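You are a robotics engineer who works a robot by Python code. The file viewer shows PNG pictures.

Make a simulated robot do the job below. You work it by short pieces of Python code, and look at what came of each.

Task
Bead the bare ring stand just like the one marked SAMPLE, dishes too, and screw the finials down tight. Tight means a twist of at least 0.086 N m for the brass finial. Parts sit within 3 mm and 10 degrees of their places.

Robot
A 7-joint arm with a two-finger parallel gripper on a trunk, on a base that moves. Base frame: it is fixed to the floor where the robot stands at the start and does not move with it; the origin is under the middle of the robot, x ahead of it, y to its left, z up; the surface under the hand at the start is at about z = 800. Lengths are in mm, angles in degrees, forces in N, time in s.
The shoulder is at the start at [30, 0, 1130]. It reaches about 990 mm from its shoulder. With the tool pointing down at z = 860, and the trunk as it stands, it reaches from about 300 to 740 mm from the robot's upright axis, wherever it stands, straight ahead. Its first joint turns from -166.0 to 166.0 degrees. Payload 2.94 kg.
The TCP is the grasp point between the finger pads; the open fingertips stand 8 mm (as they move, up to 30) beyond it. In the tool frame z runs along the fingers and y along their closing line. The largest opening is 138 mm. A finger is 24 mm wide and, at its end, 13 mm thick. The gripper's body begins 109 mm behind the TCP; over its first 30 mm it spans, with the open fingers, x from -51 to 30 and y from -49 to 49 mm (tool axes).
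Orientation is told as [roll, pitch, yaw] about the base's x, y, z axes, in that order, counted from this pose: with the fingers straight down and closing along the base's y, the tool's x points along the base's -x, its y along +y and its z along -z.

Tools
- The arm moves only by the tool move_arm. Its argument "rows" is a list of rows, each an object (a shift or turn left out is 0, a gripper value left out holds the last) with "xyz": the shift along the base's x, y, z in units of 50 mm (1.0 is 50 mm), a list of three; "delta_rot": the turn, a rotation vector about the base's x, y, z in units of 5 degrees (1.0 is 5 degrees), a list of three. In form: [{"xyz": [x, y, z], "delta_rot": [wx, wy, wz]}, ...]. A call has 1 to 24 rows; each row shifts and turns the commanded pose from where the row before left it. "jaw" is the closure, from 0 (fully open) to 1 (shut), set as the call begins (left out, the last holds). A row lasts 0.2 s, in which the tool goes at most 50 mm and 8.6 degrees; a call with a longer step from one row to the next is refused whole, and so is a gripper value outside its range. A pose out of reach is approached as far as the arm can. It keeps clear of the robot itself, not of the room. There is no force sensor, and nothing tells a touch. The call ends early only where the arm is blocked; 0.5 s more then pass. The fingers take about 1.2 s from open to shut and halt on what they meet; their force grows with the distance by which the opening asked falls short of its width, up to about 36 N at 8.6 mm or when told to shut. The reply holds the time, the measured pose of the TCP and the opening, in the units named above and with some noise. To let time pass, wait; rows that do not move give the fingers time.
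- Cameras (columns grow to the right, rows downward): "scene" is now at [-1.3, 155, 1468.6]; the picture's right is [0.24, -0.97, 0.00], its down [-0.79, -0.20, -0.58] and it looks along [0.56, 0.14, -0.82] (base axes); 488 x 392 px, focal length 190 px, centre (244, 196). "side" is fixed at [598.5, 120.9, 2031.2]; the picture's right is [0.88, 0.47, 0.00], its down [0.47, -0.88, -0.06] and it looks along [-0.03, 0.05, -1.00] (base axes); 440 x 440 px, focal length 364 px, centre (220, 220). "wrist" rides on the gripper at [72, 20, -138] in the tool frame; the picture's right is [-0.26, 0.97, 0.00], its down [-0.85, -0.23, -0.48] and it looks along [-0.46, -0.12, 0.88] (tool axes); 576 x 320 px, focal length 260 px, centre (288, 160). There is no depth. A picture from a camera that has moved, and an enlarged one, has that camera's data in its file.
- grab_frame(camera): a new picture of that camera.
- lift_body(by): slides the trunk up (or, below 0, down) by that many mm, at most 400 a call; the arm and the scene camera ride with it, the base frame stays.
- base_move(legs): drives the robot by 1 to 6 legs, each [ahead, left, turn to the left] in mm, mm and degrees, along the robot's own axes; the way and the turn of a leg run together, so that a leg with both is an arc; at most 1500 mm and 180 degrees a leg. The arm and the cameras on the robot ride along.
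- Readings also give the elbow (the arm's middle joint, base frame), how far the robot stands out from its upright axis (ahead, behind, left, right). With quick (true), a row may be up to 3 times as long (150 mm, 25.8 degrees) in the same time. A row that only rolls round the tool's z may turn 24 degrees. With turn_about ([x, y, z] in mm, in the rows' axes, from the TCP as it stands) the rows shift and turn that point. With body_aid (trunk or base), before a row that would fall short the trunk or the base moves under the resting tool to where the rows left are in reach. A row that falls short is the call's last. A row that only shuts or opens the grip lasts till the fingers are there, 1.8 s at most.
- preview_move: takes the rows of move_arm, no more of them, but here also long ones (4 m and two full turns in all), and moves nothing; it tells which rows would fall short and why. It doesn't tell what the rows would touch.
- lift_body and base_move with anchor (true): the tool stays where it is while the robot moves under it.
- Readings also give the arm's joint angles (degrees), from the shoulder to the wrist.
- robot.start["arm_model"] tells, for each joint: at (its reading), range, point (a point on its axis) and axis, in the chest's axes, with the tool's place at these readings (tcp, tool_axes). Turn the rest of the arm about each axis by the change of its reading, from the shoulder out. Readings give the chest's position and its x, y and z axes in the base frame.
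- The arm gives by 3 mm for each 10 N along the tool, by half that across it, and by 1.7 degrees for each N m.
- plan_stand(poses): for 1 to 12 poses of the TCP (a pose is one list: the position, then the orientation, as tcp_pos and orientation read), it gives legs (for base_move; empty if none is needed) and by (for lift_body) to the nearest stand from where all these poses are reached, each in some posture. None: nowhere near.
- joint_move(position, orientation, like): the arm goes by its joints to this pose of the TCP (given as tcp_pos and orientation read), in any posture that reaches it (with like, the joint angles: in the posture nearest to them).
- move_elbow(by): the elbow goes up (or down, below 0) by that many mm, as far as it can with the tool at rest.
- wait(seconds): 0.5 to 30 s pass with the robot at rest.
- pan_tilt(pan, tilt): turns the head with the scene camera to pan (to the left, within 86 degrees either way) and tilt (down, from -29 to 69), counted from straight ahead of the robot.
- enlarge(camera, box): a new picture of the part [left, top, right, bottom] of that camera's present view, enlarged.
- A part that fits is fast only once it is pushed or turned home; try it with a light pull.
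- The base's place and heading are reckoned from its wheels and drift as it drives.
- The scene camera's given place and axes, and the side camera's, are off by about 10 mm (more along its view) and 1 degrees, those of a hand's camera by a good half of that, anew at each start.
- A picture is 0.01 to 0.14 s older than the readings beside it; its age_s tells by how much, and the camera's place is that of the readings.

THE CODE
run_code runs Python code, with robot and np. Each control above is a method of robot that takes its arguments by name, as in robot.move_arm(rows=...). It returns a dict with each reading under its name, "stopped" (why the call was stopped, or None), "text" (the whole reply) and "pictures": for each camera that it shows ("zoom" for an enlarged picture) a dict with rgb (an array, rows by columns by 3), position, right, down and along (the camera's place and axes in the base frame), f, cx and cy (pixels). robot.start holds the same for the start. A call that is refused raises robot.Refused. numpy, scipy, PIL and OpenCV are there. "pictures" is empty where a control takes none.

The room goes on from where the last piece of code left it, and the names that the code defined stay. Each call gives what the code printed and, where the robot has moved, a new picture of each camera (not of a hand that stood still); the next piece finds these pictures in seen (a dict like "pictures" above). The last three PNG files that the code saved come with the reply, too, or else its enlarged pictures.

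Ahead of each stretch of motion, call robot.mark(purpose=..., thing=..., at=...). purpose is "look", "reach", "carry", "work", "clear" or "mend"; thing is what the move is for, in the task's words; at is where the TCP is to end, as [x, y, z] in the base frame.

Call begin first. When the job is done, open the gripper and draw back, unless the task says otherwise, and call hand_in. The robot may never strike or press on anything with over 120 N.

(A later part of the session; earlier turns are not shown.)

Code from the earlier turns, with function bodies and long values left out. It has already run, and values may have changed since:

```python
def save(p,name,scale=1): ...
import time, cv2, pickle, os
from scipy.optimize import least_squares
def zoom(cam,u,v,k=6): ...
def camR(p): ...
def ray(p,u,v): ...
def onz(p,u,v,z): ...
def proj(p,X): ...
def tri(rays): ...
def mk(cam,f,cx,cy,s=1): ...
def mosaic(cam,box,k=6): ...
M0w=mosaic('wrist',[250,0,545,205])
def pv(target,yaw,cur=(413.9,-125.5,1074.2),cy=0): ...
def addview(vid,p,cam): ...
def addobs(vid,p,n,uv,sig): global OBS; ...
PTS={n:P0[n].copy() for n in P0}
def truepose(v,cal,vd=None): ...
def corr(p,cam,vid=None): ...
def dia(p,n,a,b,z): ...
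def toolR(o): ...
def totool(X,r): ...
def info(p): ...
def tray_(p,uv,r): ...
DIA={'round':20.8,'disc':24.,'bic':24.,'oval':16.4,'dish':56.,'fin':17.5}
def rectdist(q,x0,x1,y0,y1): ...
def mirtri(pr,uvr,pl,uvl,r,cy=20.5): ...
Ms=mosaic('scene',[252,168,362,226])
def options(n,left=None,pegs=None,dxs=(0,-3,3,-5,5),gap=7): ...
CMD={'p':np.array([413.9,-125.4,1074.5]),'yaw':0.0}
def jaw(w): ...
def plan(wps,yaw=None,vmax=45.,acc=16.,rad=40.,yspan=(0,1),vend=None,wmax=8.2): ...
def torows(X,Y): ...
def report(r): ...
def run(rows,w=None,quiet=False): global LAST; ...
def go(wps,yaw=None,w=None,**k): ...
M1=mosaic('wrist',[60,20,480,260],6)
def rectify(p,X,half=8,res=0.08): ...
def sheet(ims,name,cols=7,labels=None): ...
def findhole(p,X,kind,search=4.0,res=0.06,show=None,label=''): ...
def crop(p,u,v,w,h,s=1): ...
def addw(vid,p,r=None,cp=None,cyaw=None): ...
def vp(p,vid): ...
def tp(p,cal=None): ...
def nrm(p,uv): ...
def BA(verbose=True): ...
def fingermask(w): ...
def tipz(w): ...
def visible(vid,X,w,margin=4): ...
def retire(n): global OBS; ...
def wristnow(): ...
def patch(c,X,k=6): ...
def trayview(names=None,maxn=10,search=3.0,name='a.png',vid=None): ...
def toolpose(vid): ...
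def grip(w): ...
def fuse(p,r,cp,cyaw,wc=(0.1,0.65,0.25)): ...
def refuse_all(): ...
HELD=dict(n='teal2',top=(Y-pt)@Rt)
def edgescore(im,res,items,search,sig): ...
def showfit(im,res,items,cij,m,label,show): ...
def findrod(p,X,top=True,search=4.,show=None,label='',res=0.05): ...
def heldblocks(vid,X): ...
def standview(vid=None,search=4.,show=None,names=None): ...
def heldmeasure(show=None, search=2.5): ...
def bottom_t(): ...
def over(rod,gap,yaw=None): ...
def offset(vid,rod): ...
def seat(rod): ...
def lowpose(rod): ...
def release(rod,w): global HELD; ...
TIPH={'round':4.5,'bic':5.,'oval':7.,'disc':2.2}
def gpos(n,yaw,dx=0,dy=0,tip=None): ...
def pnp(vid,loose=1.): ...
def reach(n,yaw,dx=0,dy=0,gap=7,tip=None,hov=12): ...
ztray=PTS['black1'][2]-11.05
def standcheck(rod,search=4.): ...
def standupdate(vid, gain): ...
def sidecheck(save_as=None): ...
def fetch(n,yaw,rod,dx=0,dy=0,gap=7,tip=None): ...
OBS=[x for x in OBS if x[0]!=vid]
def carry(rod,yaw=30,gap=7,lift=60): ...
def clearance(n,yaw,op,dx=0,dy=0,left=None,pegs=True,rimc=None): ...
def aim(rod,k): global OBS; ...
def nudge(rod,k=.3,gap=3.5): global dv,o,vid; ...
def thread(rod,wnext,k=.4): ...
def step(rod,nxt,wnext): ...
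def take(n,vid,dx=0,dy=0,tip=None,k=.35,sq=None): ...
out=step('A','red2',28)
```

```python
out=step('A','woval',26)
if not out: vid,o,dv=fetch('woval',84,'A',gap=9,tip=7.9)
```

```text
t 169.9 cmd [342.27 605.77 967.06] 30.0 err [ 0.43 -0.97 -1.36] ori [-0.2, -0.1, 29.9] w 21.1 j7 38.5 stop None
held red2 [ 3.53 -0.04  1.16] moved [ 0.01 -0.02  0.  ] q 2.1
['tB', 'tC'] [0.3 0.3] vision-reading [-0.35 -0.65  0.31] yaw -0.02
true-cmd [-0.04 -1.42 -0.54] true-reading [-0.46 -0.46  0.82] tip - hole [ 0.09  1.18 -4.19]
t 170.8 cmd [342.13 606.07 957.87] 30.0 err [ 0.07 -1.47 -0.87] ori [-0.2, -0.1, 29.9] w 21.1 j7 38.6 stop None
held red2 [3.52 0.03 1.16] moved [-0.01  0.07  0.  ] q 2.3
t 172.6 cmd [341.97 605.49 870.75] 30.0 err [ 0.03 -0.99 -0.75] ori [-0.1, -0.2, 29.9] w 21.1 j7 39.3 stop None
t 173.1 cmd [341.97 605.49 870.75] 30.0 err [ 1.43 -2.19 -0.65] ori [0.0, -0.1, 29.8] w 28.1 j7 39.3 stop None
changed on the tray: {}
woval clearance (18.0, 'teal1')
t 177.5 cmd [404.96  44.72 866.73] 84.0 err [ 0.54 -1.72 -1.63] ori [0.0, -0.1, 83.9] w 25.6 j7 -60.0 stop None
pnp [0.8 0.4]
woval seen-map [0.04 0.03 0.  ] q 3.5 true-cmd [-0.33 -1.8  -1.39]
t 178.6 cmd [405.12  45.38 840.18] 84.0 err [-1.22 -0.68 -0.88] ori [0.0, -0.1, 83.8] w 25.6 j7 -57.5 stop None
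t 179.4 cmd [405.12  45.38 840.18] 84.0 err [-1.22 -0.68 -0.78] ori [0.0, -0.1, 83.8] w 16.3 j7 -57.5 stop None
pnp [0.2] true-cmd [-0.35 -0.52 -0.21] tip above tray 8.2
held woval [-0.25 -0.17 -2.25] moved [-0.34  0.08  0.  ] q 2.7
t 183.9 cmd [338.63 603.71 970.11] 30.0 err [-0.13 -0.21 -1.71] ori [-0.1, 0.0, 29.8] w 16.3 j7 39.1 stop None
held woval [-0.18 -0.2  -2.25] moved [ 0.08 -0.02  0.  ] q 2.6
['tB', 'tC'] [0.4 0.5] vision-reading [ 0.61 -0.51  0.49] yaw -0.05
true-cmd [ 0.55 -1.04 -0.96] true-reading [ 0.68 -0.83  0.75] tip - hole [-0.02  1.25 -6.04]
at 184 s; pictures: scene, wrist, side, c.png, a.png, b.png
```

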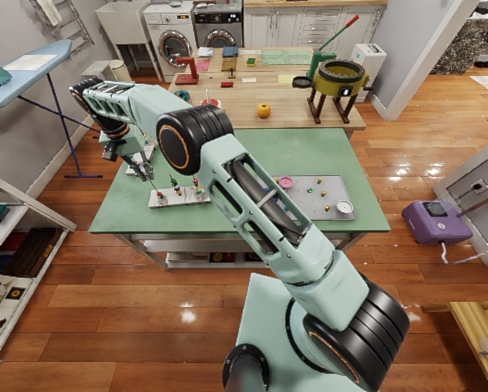

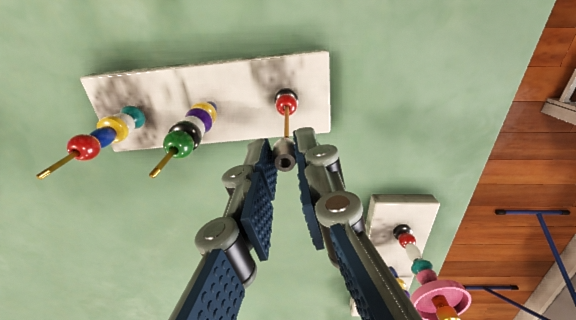

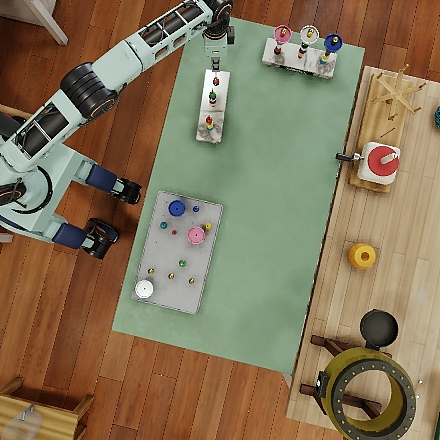

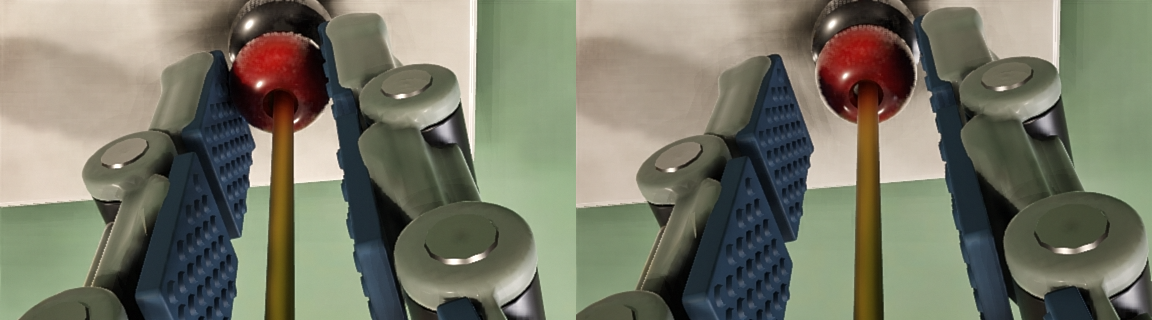

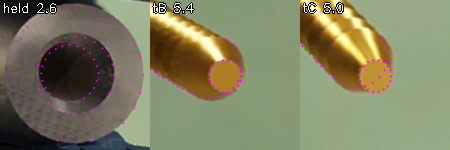

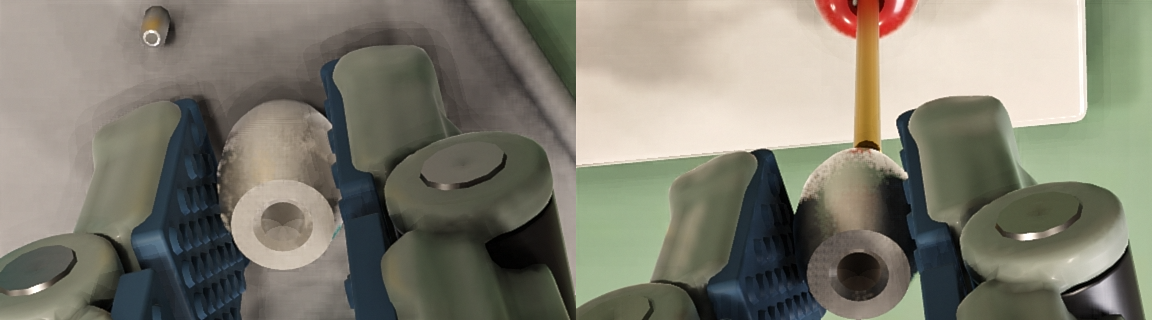

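```python
EM={'A':np.array([0.2,-0.7,0]),'B':np.array([0.5,-0.3,0]),'C':np.array([0.4,0.2,0])}; EMEAN=EM['A']
out=step('A','teal1',31.5)
print(options('teal1',dxs=(0,2,4,-2,-4))[:5])
if not out: vid,o,dv=fetch('teal1',83,'A',gap=7)
```

```text
t 184.9 cmd [338.75 604.77 959.08] 30.0 err [ 1.75 -2.27 -0.98] ori [-0.1, 0.0, 29.8] w 16.3 j7 39.0 stop None
held woval [-0.05  0.12 -2.25] moved [0.13 0.32 0.  ] q 2.6
t 186.4 cmd [338.85 604.64 890.04] 30.0 err [ 0.25 -2.04 -1.54] ori [-0.1, 0.0, 29.8] w 15.9 j7 39.7 stop None
t 187.4 cmd [338.85 604.64 890.04] 30.0 err [ 0.25 -2.04 -1.34] ori [-0.1, 0.0, 29.8] w 31.4 j7 39.7 stop None
changed on the tray: {}
[(6.4, 86, 4, 'roval'), (6.4, 86, 2, 'roval'), (6.4, 83, 4, 'roval'), (6.4, 83, 2, 'roval'), (6.4, 83, 0, 'roval')]
teal1 clearance (6.4, 'roval')
t 191.7 cmd [409.37  85.89 865.98] 83.0 err [-0.27 -0.29  0.52] ori [0.0, 0.1, 83.1] w 31.4 j7 -49.5 stop None
pnp [0.4 0. ]
teal1 seen-map [-0.1  -0.06  0.  ] q 2.8 true-cmd [-0.71 -0.08  0.09]
t 192.9 cmd [409.52  85.87 837.28] 83.0 err [-0.22 -2.07 -1.18] ori [0.0, 0.1, 83.1] w 31.4 j7 -47.3 stop None
t 193.4 cmd [409.52  85.87 837.28] 83.0 err [-0.42 -1.37 -0.78] ori [0.0, 0.1, 83.1] w 24.2 j7 -47.2 stop None
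pnp [0.1] true-cmd [ 0.13 -1.29 -0.6 ] tip above tray 4.9
held teal1 [-1.66 -0.05 -2.69] moved [-0.46 -0.57  0.  ] q 2.4
t 197.7 cmd [337.63 603.77 966.88] 30.0 err [-0.23  0.33 -0.68] ori [0.0, 0.1, 30.2] w 24.2 j7 39.1 stop None
held teal1 [-1.75  0.03 -2.69] moved [-0.08  0.08  0.  ] q 2.3
['tB', 'tC'] [0.3 0.3] vision-reading [-0.54 -0.29  0.18] yaw 0.12
true-cmd [-0.35 -0.14 -0.49] true-reading [-0.12 -0.47  0.19] tip - hole [ 0.55 -0.66 -6.51]
at 198 s; pictures: scene, wrist, side, c.png, a.png, b.png
```

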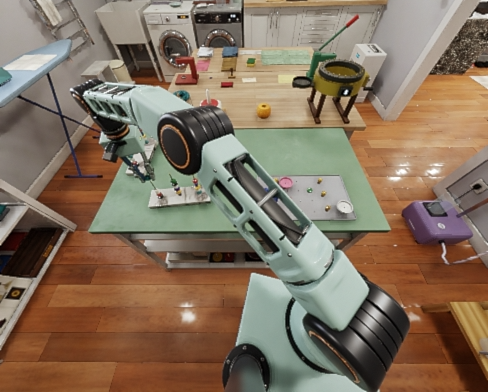

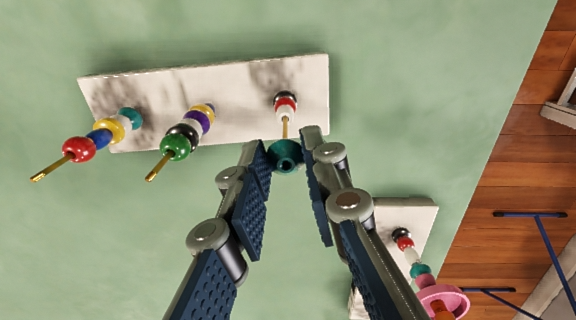

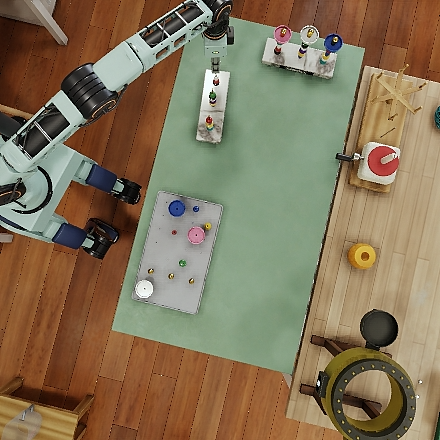

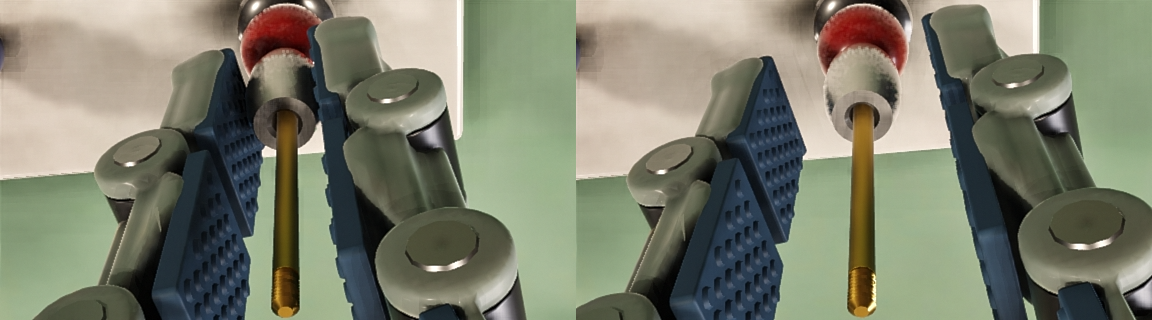

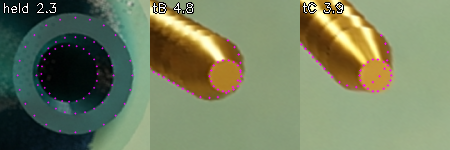

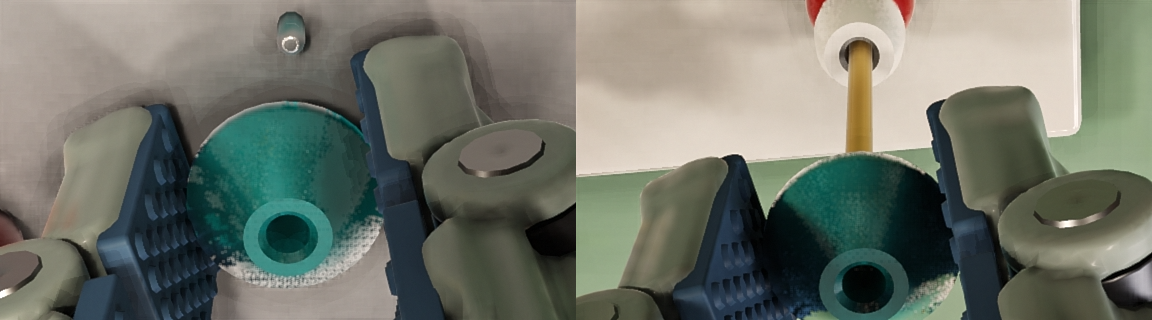

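```python
out=step('A','pink',32)
def ringscan(p,X,rs,zs,th):
    f=cv2.GaussianBlur(np.sqrt(p['rgb'].astype(np.float32)+4),(0,0),1.); S=np.zeros((len(zs),len(rs)))
    for i,z in enumerate(zs):
        def samp(r):
            P=np.stack([X[0]+r[:,None]*np.cos(th),X[1]+r[:,None]*np.sin(th),np.full((len(r),len(th)),z)],-1); uv=proj(p,P)-.5
            return cv2.remap(f,uv[...,0].astype(np.float32),uv[...,1].astype(np.float32),cv2.INTER_LINEAR)
        S[i]=np.sqrt(np.linalg.norm(samp(rs+.25)-samp(rs-.25),axis=2)).mean(1)
    return S
c1=vp(M1,'w1'); cw=vp(M0w,'w0'); rs=np.arange(22,32,.1); zs=np.arange(15,42,.2)+ztray; th=np.linspace(0,2*np.pi,180)
S=ringscan(c1,PTS['blue'],rs,zs,th)+ringscan(cw,PTS['blue'],rs,zs,th)
from scipy.ndimage import maximum_filter
ii=np.argwhere(S==maximum_filter(S,9)); ii=sorted(ii,key=lambda a:-S[a[0],a[1]])[:6]
print([(round(zs[a]-ztray,1),round(rs[b],1),round(S[a,b],2)) for a,b in ii])
def sideview(p,X,az=None,w=24,h=(-2,40),res=.08):
    d=np.array(p['position'])-X; e=np.array([-d[1],d[0],0]); e/=np.linalg.norm(e)
    s=np.arange(-w,w,res); z=np.arange(h[1],h[0],-res); P=np.array([X[0],X[1],0])+s[None,:,None]*e+(ztray+z)[:,None,None]*np.array([0,0,1.])
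    uv=proj(p,P)-.5; im=cv2.remap(p['rgb'],uv[...,0].astype(np.float32),uv[...,1].astype(np.float32),cv2.INTER_CUBIC)
    for zz in range(0,int(h[1]),5): y=int((h[1]-zz)/res); cv2.line(im,(0,y),(12,y),(255,0,0),1); cv2.putText(im,str(zz),(14,y+4),0,.4,(255,0,0),1)
    print('elevation',np.degrees(np.arctan2(d[2],np.hypot(d[0],d[1])))); return im
sheet([sideview(c1,PTS['fin1'],w=14,h=(-10,45)),sideview(c1,PTS['fin2'],w=14,h=(-10,45)),sideview(vp(Ms,'s0'),PTS['fin1'],w=14,h=(-10,45))],'a.png',3)
```

```text
t 198.6 cmd [337.92 603.47 955.37] 30.0 err [-0.62 -1.57 -1.77] ori [0.0, 0.1, 30.2] w 24.2 j7 39.2 stop None
held teal1 [-1.72  0.   -2.69] moved [ 0.02 -0.03  0.  ] q 2.4
t 200.0 cmd [337.75 603.71 909.5 ] 30.0 err [ 1.55 -0.81 -0.4 ] ori [0.1, 0.2, 30.2] w 24.2 j7 39.5 stop None
t 200.9 cmd [337.75 603.71 909.5 ] 30.0 err [ 1.65 -0.81 -0.4 ] ori [0.1, 0.1, 29.8] w 32.2 j7 40.0 stop None
changed on the tray: {}
[(np.float64(33.8), np.float64(25.9), np.float64(4.68)), (np.float64(33.8), np.float64(28.4), np.float64(3.56)), (np.float64(32.0), np.float64(27.3), np.float64(2.7)), (np.float64(30.8), np.float64(28.4), np.float64(2.36)), (np.float64(27.2), np.float64(24.2), np.float64(2.14)), (np.float64(25.0), np.float64(22.7), np.float64(2.12))]
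elevation 46.02863309509559
elevation 56.34745523336506
elevation 45.73025475367088
at 201 s; pictures: scene, wrist, side, c.png, a.png
```

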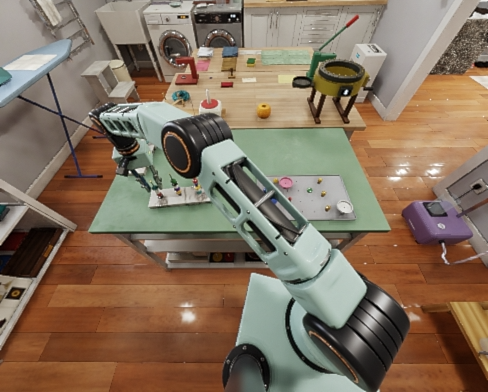

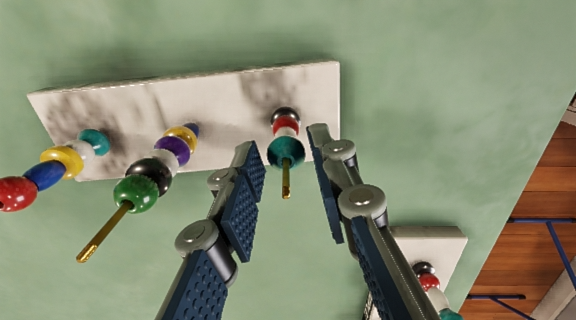

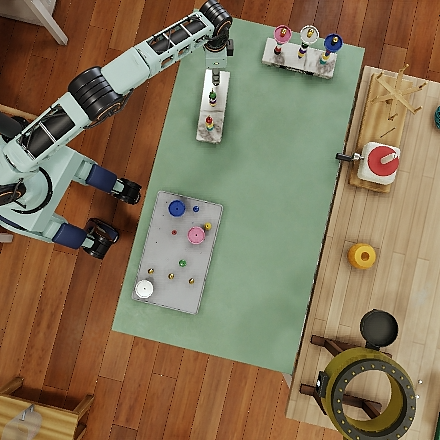

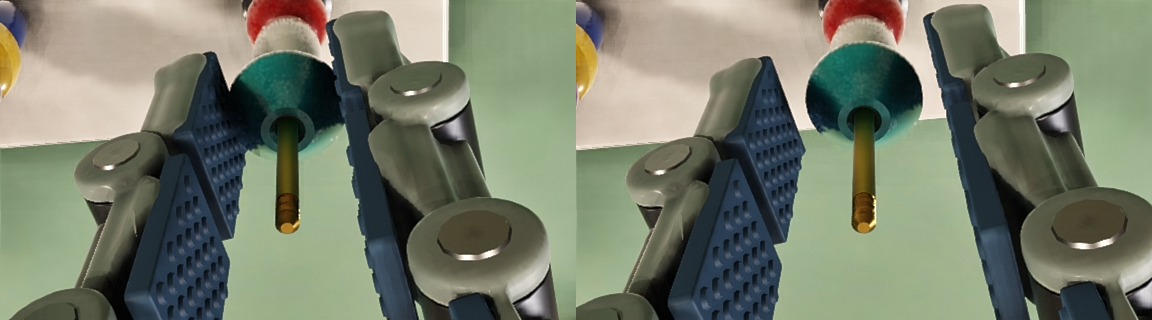

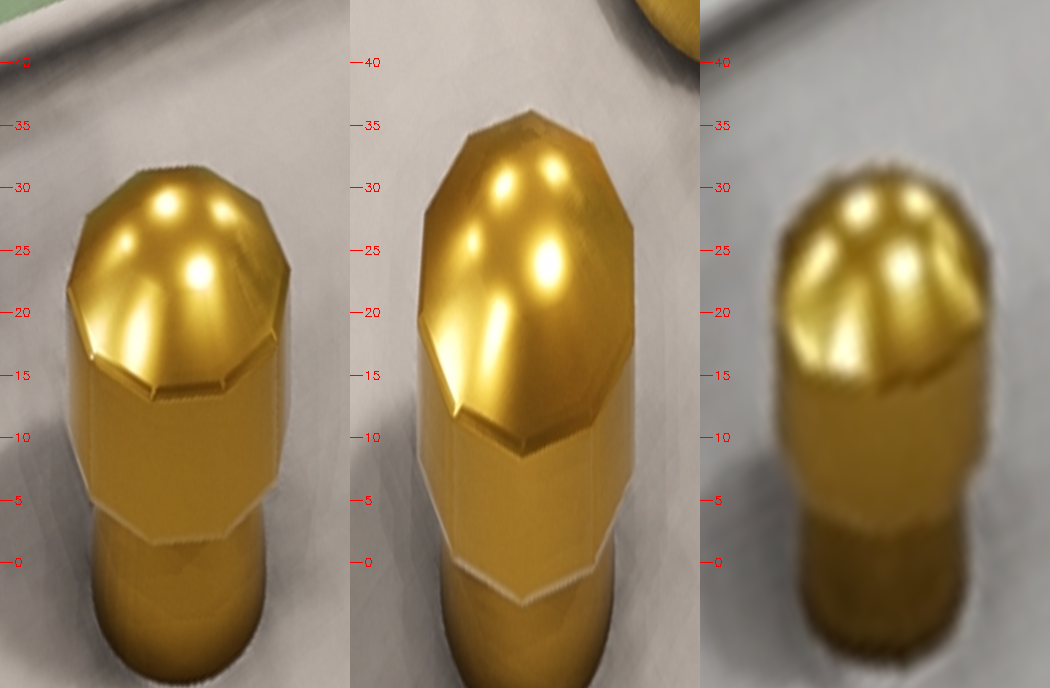

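```python
DIA['dish']=56.8; TIPH['dish']=23.5
for n in ['pink','blue','white']: print(n,[(y,)+clearance(n,y,66,pegs=False) for y in range(-60,110,15)])
Mx,out=sidecheck('tray.png')
```

```text
pink [(-60, 5.2, 'ybic'), (-45, -5.9, 'ybic'), (-30, -9.7, 'ybic'), (-15, -9.8, 'ybic'), (0, -5.7, 'ybic'), (15, 5.4, 'ybic'), (30, 14.3, 'ybic'), (45, 22.0, 'ybic'), (60, 30.0, 'ybic'), (75, 26.2, 'roval'), (90, 19.8, 'roval'), (105, 14.2, 'ybic')]
blue [(-60, 5.3, 'bround'), (-45, 3.9, 'bround'), (-30, 11.1, 'bround'), (-15, 22.6, 'bround'), (0, 23.9, 'roval'), (15, 24.8, 'roval'), (30, 23.9, 'roval'), (45, 25.3, 'roval'), (60, 29.5, 'bround'), (75, 19.2, 'bround'), (90, 8.2, 'bround'), (105, 3.9, 'bround')]
white [(-60, 36.4, 'fin3'), (-45, 28.6, 'fin3'), (-30, 18.0, 'fin3'), (-15, 7.3, 'fin3'), (0, 4.7, 'fin3'), (15, 5.5, 'fin3'), (30, 4.8, 'fin3'), (45, 13.7, 'fin3'), (60, 25.1, 'fin3'), (75, 33.6, 'fin3'), (90, 41.4, 'fin3'), (105, 44.4, 'fin3')]
changed on the tray: {}
at 201 s; pictures: tray.png
```

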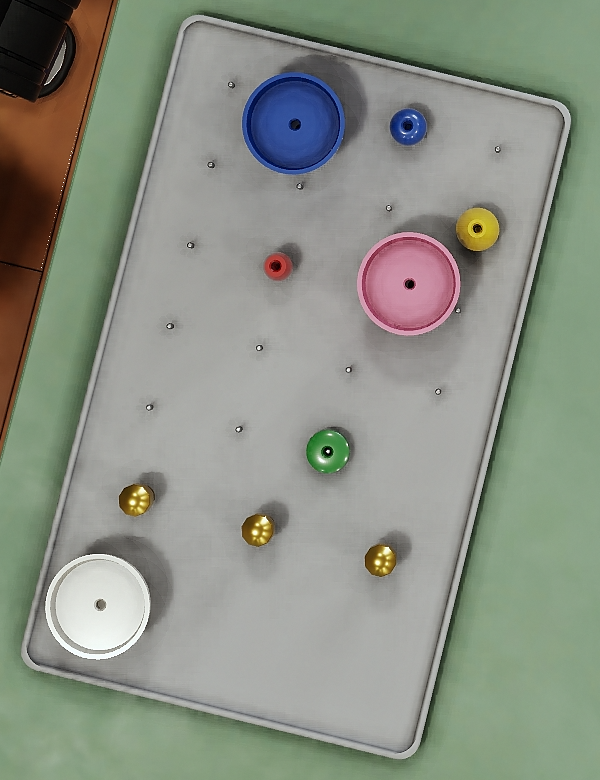

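```python
def fetchdish(n,yaw,rod):
    global EMEAN
    old=PTS[n].copy(); vid=reach(n,yaw,0,0,10,None,hov=20)
    assert any(o[0]==vid and o[1]==n for o in OBS) and np.linalg.norm(PTS[n]-old)<2.5,'dish not where mapped'
    take(n,vid); HELD['img']=zoom('wrist',286,150,2.5)['rgb']; EMEAN=EM[rod]
    return carry(rod)
vid,o,dv=fetchdish('pink',35,'A')
```

```text
t 205.1 cmd [523.49 106.86 878.6 ] 35.0 err [-0.59 -0.46  0.6 ] ori [0.1, -0.1, 34.8] w 67.3 j7 -10.3 stop None
pnp [2.  0.6 0.6 0.8 0.5 2. ]
pink seen-map [0.19 0.19 0.  ] q 4.7 true-cmd [-0.07 -0.7   0.11]
t 206.1 cmd [523.71 107.29 855.78] 35.0 err [-0.61 -1.09 -0.28] ori [0.1, -0.1, 34.8] w 67.3 j7 -9.7 stop None
t 206.6 cmd [523.71 107.29 855.78] 35.0 err [-0.71 -0.99 -0.18] ori [0.1, -0.2, 34.8] w 55.3 j7 -9.7 stop None
pnp [0.7 0.8 0.5 1.2] true-cmd [-0.19 -0.84  0.48] tip above tray 24.5
held pink [-0.5  -0.11 10.16] moved [-0.05 -0.51  0.  ] q 3.4
t 210.9 cmd [338.76 604.46 986.83] 30.0 err [ 0.34 -0.66 -0.13] ori [-0.3, 0.0, 30.0] w 55.3 j7 39.4 stop None
held pink [-0.58 -0.03 10.16] moved [-0.09  0.08  0.  ] q 3.6
['tB', 'tC'] [0.  0.1] vision-reading [ 0.04  0.18 -0.04] yaw 0.02
true-cmd [ 0.81 -0.53 -0.37] true-reading [ 0.47  0.13 -0.24] tip - hole [-0.7  -0.17 -6.63]
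at 211 s; pictures: scene, wrist, side, a.png, b.png
```

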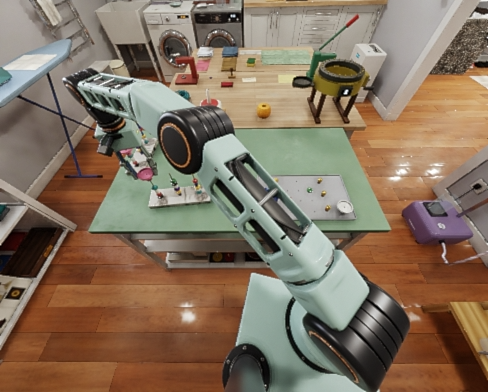

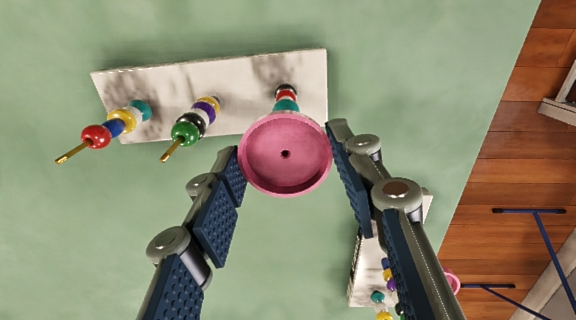

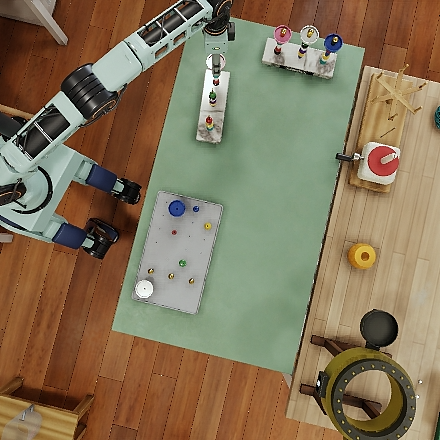

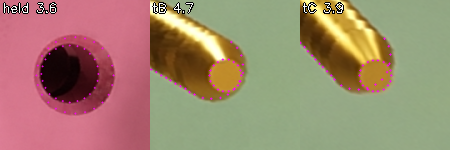

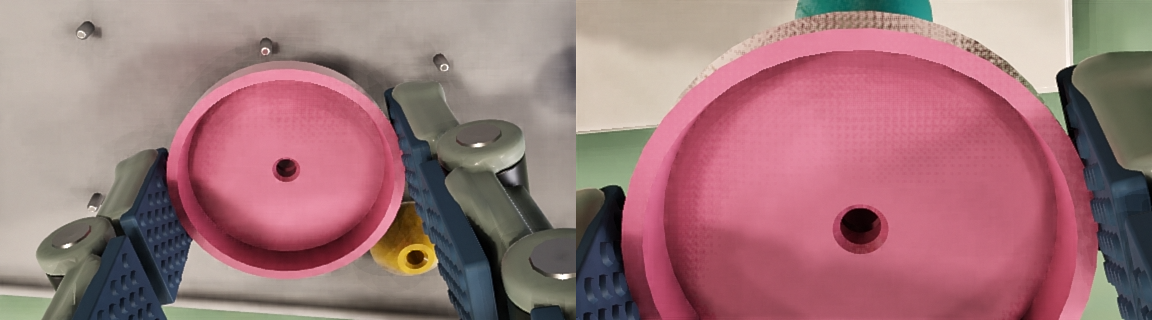

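```python
def ringedges(p,C,r,srch=1.2,n=120):
    f=cv2.GaussianBlur(np.sqrt(p['rgb'].astype(np.float32)+4),(0,0),1.2); th=np.linspace(0,2*np.pi,n,endpoint=False); rs=r+np.arange(-srch,srch,.04)
    P=np.stack([C[0]+rs[:,None]*np.cos(th),C[1]+rs[:,None]*np.sin(th),np.full((len(rs),n),C[2])],-1); uv=proj(p,P)
    v=cv2.remap(f,(uv[...,0]-.5).astype(np.float32),(uv[...,1]-.5).astype(np.float32),cv2.INTER_LINEAR)
    g=np.linalg.norm(v[6:]-v[:-6],axis=2); i=g.argmax(0); w=g.max(0); U=uv[i+3,np.arange(n)]
    ok=(w>.5)&(i>0)&(i<len(g)-1)&(U[:,0]>3)&(U[:,1]>3)&(U[:,0]<p['rgb'].shape[1]-3)&(U[:,1]<p['rgb'].shape[0]-3)
    return U[ok]
def fitring(p,C,r=25.9,tilt=True,srch=1.2,freez=True):
    U=ringedges(p,C,r,srch); o_=np.array(p['position']); D=np.c_[(U[:,0]-p['cx'])/p['f'],(U[:,1]-p['cy'])/p['f'],np.ones(len(U))]@camR(p).T
    def res(x):
        c=C+x[:3]*[1,1,freez]; nn=np.array([x[3]*tilt,x[4]*tilt,1.]); t=((c-o_)@nn)/(D@nn); return np.r_[np.linalg.norm(o_+D*t[:,None]-c,axis=1)-r,x*1e-4]
    s=least_squares(res,np.zeros(5),loss='cauchy',f_scale=.06); e=s.fun[:-5]
    return C+s.x[:3]*[1,1,freez],np.degrees(s.x[3:]),(len(U),int((abs(e)<.1).sum()))
def dishtilt():
    Mq=tp(mosaic('wrist',[232,104,340,202],5)); C=HELD['top']-[0,0,6.8]
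    r=fitring(Mq,C); print('rim centre - expected',r[0]-C,'tilt',r[1],r[2]); return r
r=dishtilt()
```

```text
rim centre - expected [ 0.3   0.08 -0.68] tilt [0.41 0.09] (113, 100)
at 211 s; pictures: 787_zoom.png, 788_zoom.png
```

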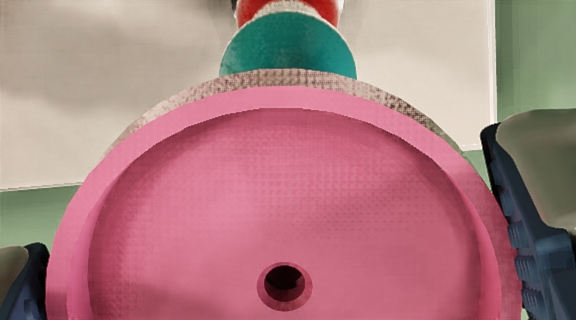

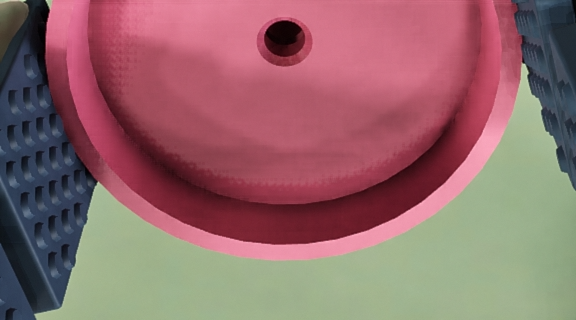

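```python
def lowpose(rod):
    p=over(rod,0)-EMEAN; z1=seat(rod)+3+bottom_t()[2]; z2=PTS['t'+rod][2]-88
    return np.array([p[0],p[1],max(z1,z2)])
out=step('A','blue',66)
if not out: vid,o,dv=fetchdish('blue',30,'C'); r=dishtilt()
```

```text
t 211.7 cmd [338.45 604.3  975.21] 30.0 err [ 1.25 -1.9  -1.01] ori [-0.1, 0.1, 30.1] w 55.3 j7 39.6 stop None
held pink [-0.56 -0.09 10.16] moved [ 0.02 -0.06  0.  ] q 3.6
t 212.8 cmd [338.71 604.3  947.36] 30.0 err [-0.51 -1.4  -1.26] ori [-0.2, 0.1, 30.1] w 55.3 j7 40.0 stop None
t 213.6 cmd [338.71 604.3  947.36] 30.0 err [-0.41 -1.5  -1.06] ori [-0.2, 0.1, 30.1] w 65.9 j7 40.0 stop None
changed on the tray: {}
t 217.3 cmd [425.66 156.15 878.87] 30.0 err [-0.86 -2.45 -0.47] ori [-0.1, 0.1, 30.1] w 65.9 j7 4.4 stop None
pnp [1.  0.7 0.4]
blue seen-map [-0.07  0.09  0.  ] q 4.3 true-cmd [ 0.23 -1.86 -0.46]
t 218.2 cmd [425.51 156.89 855.78] 30.0 err [ 0.69 -1.79 -0.98] ori [-0.3, 0.1, 30.0] w 65.9 j7 5.7 stop None
t 218.7 cmd [425.51 156.89 855.78] 30.0 err [ 0.49 -1.69 -0.88] ori [-0.3, 0.1, 30.0] w 56.5 j7 5.7 stop None
pnp [0.3 0.4] true-cmd [ 0.3  -2.02 -0.4 ] tip above tray 23.6
held blue [-0.44 -0.02  9.01] moved [ 0.07 -1.34  0.  ] q 3.5
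t 222.0 cmd [ 393.61  452.27 1004.35] 30.0 err [ 0.99 -2.17 -0.95] ori [-0.2, 0.1, 30.0] w 56.5 j7 32.0 stop None
held blue [-0.44  0.06  9.01] moved [-0.    0.08  0.  ] q 3.5
['tA', 'tB'] [0.2 0.2] vision-reading [-0.24 -0.99 -0.17] yaw 0.01
true-cmd [ 0.98 -2.71 -0.68] true-reading [-0.01 -0.54  0.27] tip - hole [-0.57  2.95 -6.32]
rim centre - expected [-0.01 -0.04 -0.23] tilt [-0.04  0.35] (118, 115)
at 222 s; pictures: scene, wrist, side, c.png, a.png, b.png
```

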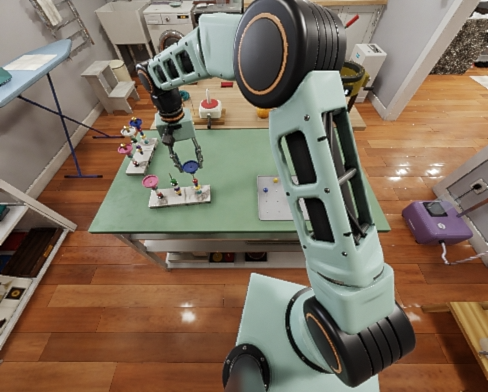

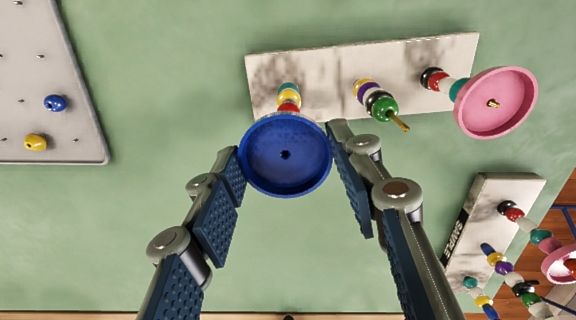

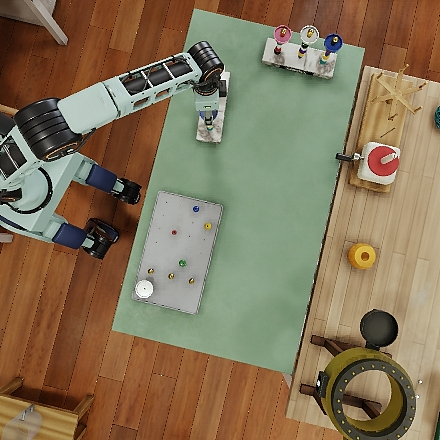

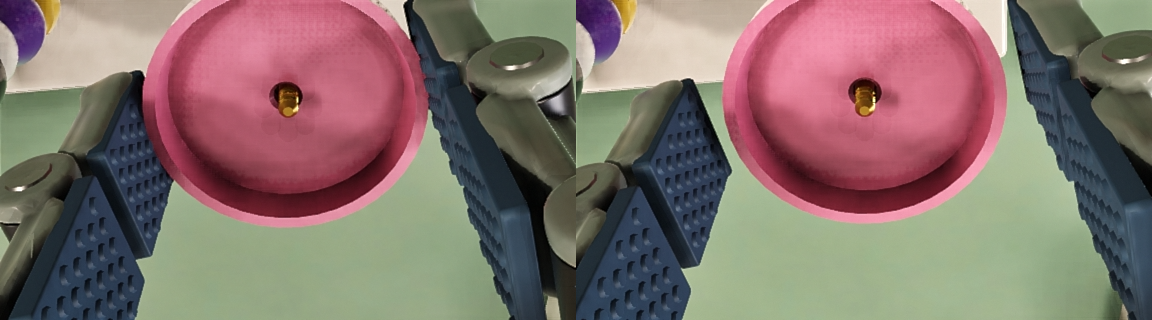

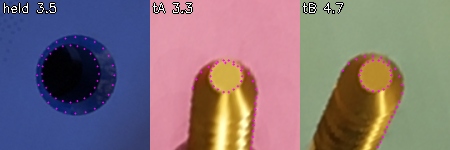

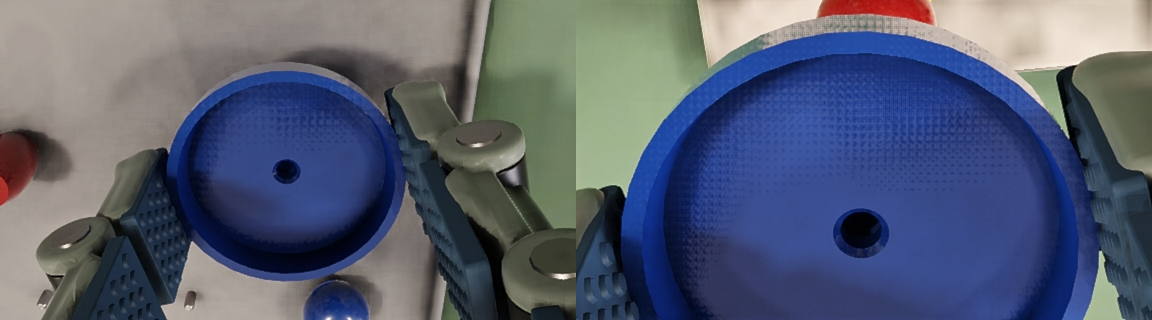

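```python
EM['C']=np.array([0.5,-1.4,0]); EM['B']=np.array([0.5,-1.4,0]); EM['A']=np.array([0.3,-1.4,0]); EMEAN=EM['C']
nudge('C',k=.4)
```

```text
t 222.7 cmd [ 393.38  454.5  1001.53] 30.0 err [-0.38 -2.2  -1.53] ori [-0.3, 0.1, 30.0] w 56.5 j7 32.2 stop None
held blue [-0.63  0.08  9.01] moved [-0.19  0.02  0.  ] q 3.5
['tA', 'tB'] [0.1 0.1] vision-reading [ 0.93 -0.8   0.03] yaw 0.02
true-cmd [ 0.93 -2.66 -1.43] true-reading [ 1.32 -0.46  0.1 ] tip - hole [-0.38  0.8  -2.75]
at 223 s; pictures: scene, wrist, side, a.png, b.png
```

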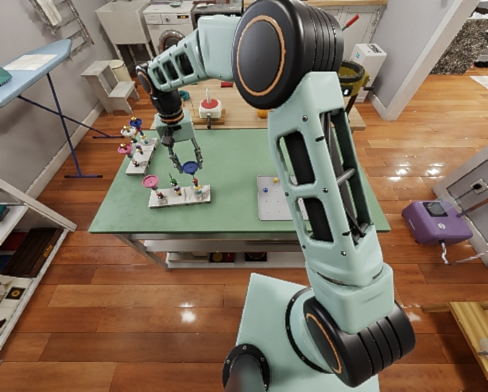

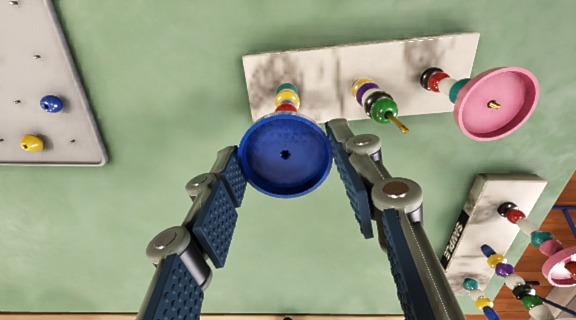

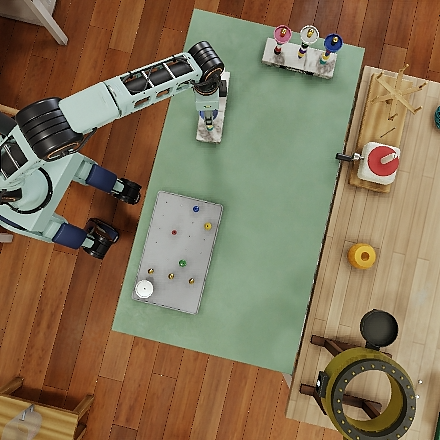

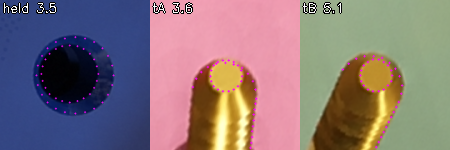

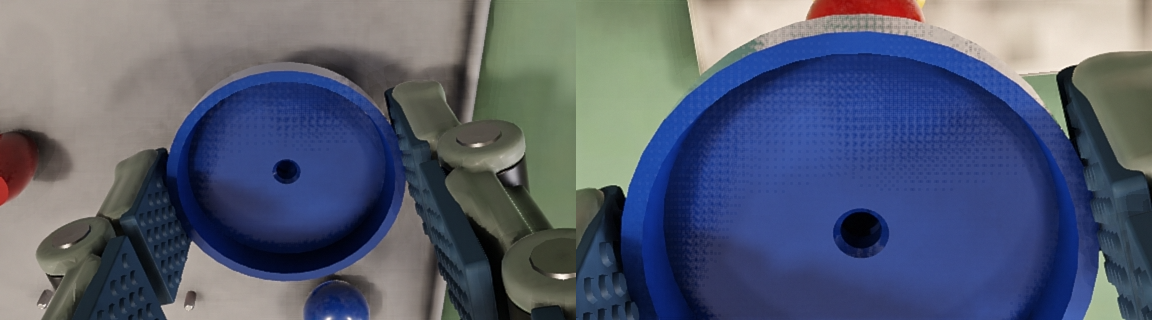

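```python
E0=np.array([0.7,-2.2,0.]); EMEAN=E0; dv=dv*0.8
out=step('C','white',66)
def fetchdish(n,yaw,rod):
    global EMEAN
    old=PTS[n].copy(); vid=reach(n,yaw,0,0,10,None,hov=20)
    assert any(o[0]==vid and o[1]==n for o in OBS) and np.linalg.norm(PTS[n]-old)<2.5,'dish not where mapped'
    v2=take(n,vid,k=.8); HELD['img']=zoom('wrist',286,150,2.5)['rgb']
    EMEAN=.5*EMEAN+.5*(toolpose(v2)[0]-CMD['p'])*[1,1,0]
    return carry(rod)
if not out: vid,o,dv=fetchdish('white',62,'B'); r=dishtilt()
```

```text
t 223.6 cmd [393.02 455.07 993.78] 30.0 err [-0.22 -1.77 -0.78] ori [-0.3, 0.1, 30.0] w 56.5 j7 32.4 stop None
held blue [-0.58  0.12  9.01] moved [0.06 0.04 0.  ] q 3.6
t 224.7 cmd [393.02 454.92 964.7 ] 30.0 err [ 0.98 -2.32 -1.3 ] ori [-0.2, 0.1, 30.2] w 56.5 j7 33.0 stop None
t 225.4 cmd [393.02 454.92 964.7 ] 30.0 err [ 1.68 -0.32 -1.7 ] ori [-0.2, 0.1, 30.2] w 65.8 j7 32.9 stop None
changed on the tray: {}
t 229.6 cmd [ 455.11 -127.41  878.87] 62.0 err [ 0.99 -0.89 -1.07] ori [0.1, 0.0, 62.3] w 65.8 j7 -66.0 stop None
pnp [0.2]
white seen-map [0.01 0.02 0.  ] q 4.3 true-cmd [ 1.35 -1.11 -0.69]
t 230.6 cmd [ 454.04 -126.51  855.78] 62.0 err [ 0.96 -2.09 -1.88] ori [0.1, 0.0, 62.3] w 65.8 j7 -64.9 stop None
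t 231.2 cmd [ 454.04 -126.51  855.78] 62.0 err [ 0.96 -2.09 -1.68] ori [0.1, 0.0, 62.3] w 56.1 j7 -64.9 stop None
pnp None true-cmd [ 1.1  -1.42 -1.28] tip above tray 22.7
held white [0.06 0.18 8.13] moved [ 0.52 -0.06  0.  ] q 3.0
t 235.9 cmd [ 366.02  530.39 1014.62] 30.0 err [ 1.18 -1.69 -1.12] ori [0.1, -0.1, 30.2] w 56.1 j7 37.8 stop None
held white [0.05 0.1  8.13] moved [-0.01 -0.08  0.  ] q 3.9
['tA', 'tC'] [0.2 0.2] vision-reading [-0.06  0.01  0.29] yaw 0.06
true-cmd [ 1.24 -1.31 -0.36] true-reading [0.05 0.39 0.77] tip - hole [-0.4  -0.49 -6.64]
rim centre - expected [-0.02 -0.05 -0.05] tilt [0.1  0.32] (106, 94)
at 236 s; pictures: scene, wrist, side, c.png, a.png, b.png
```

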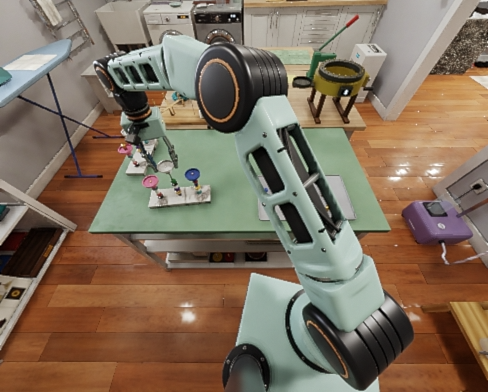

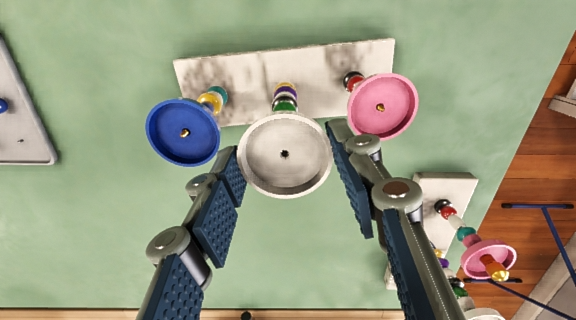

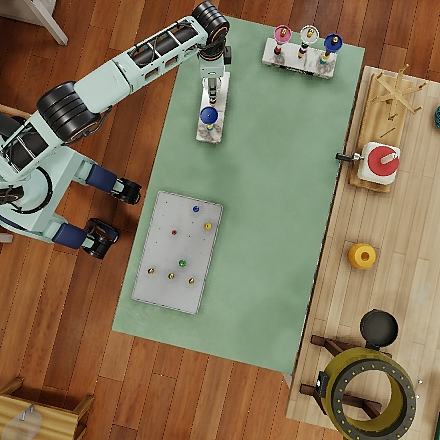

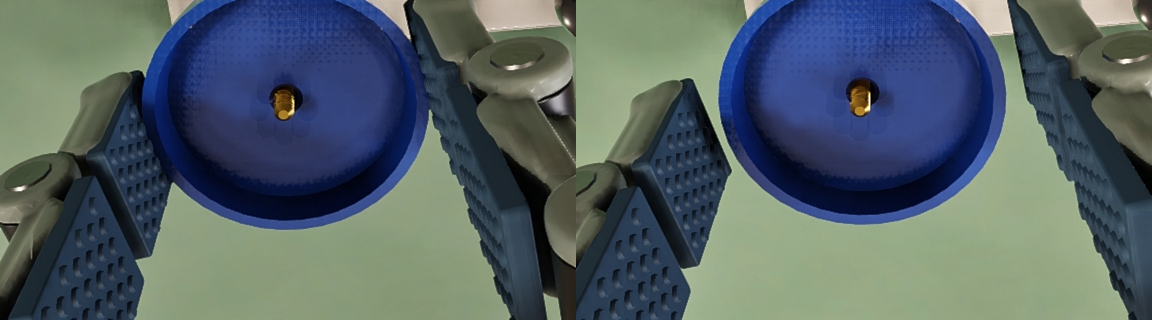

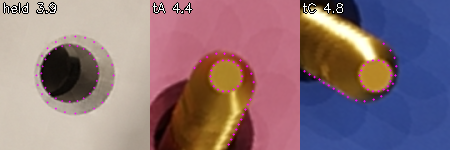

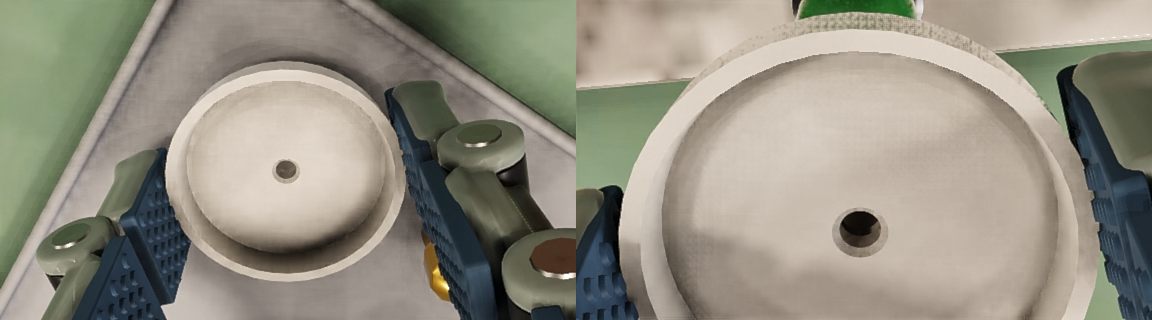

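```python
EMEAN=np.array([1.0,-1.55,0])
out=step('B','fin3',63)
sh=[]; vid,got=standview(show=sh,names=['tA','tB','tC']); print(got,pnp(vid,3.)); c=vp(wristnow(),vid); pt,Rt=toolpose(vid); print('true-cmd',pt-CMD['p'])
DISH={}
for rod in 'ABC':
    C=np.array([*PTS['t'+rod][:2],seat(rod)+6.8]); u,v=proj(c,C); Mq=vp(mosaic('wrist',[u-62,v-55,u+62,v+55],4),vid)
    r=fitring(Mq,C,srch=1.6); print(rod,'tip above floor (model)',PTS['t'+rod][2]-seat(rod),'rim-expected',r[0]-C,r[1],r[2]); DISH[rod]=r[0]
z=zoom('scene',172,188,5.5); save(z,'a.png',2)
```

```text
t 236.8 cmd [ 365.78  530.08 1002.98] 30.0 err [ 0.32 -0.78  0.02] ori [0.0, 0.0, 30.2] w 56.1 j7 38.0 stop None
held white [0.26 0.09 8.13] moved [ 0.21 -0.01  0.  ] q 4.2
t 237.9 cmd [365.88 530.2  974.88] 30.0 err [ 0.62 -1.5  -0.38] ori [0.0, -0.1, 30.2] w 56.1 j7 38.5 stop None
t 238.5 cmd [365.88 530.2  974.88] 30.0 err [ 0.42 -1.3  -0.38] ori [0.0, -0.1, 30.2] w 63.3 j7 38.5 stop None
changed on the tray: {}
['tA', 'tB', 'tC'] [0.  0.2 0.3]
true-cmd [ 0.28 -0.76 -0.53]
A tip above floor (model) 8.474656446591212 rim-expected [-0.26 -0.44  1.39] [ 0.08 -0.06] (106, 89)
B tip above floor (model) 8.74441873531191 rim-expected [-0.75  0.37  1.45] [0.03 0.05] (105, 86)
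C tip above floor (model) 8.651173782327646 rim-expected [-0.6   0.82  1.47] [0.01 0.04] (111, 100)
at 239 s; pictures: scene, wrist, side, c.png, a.png
```

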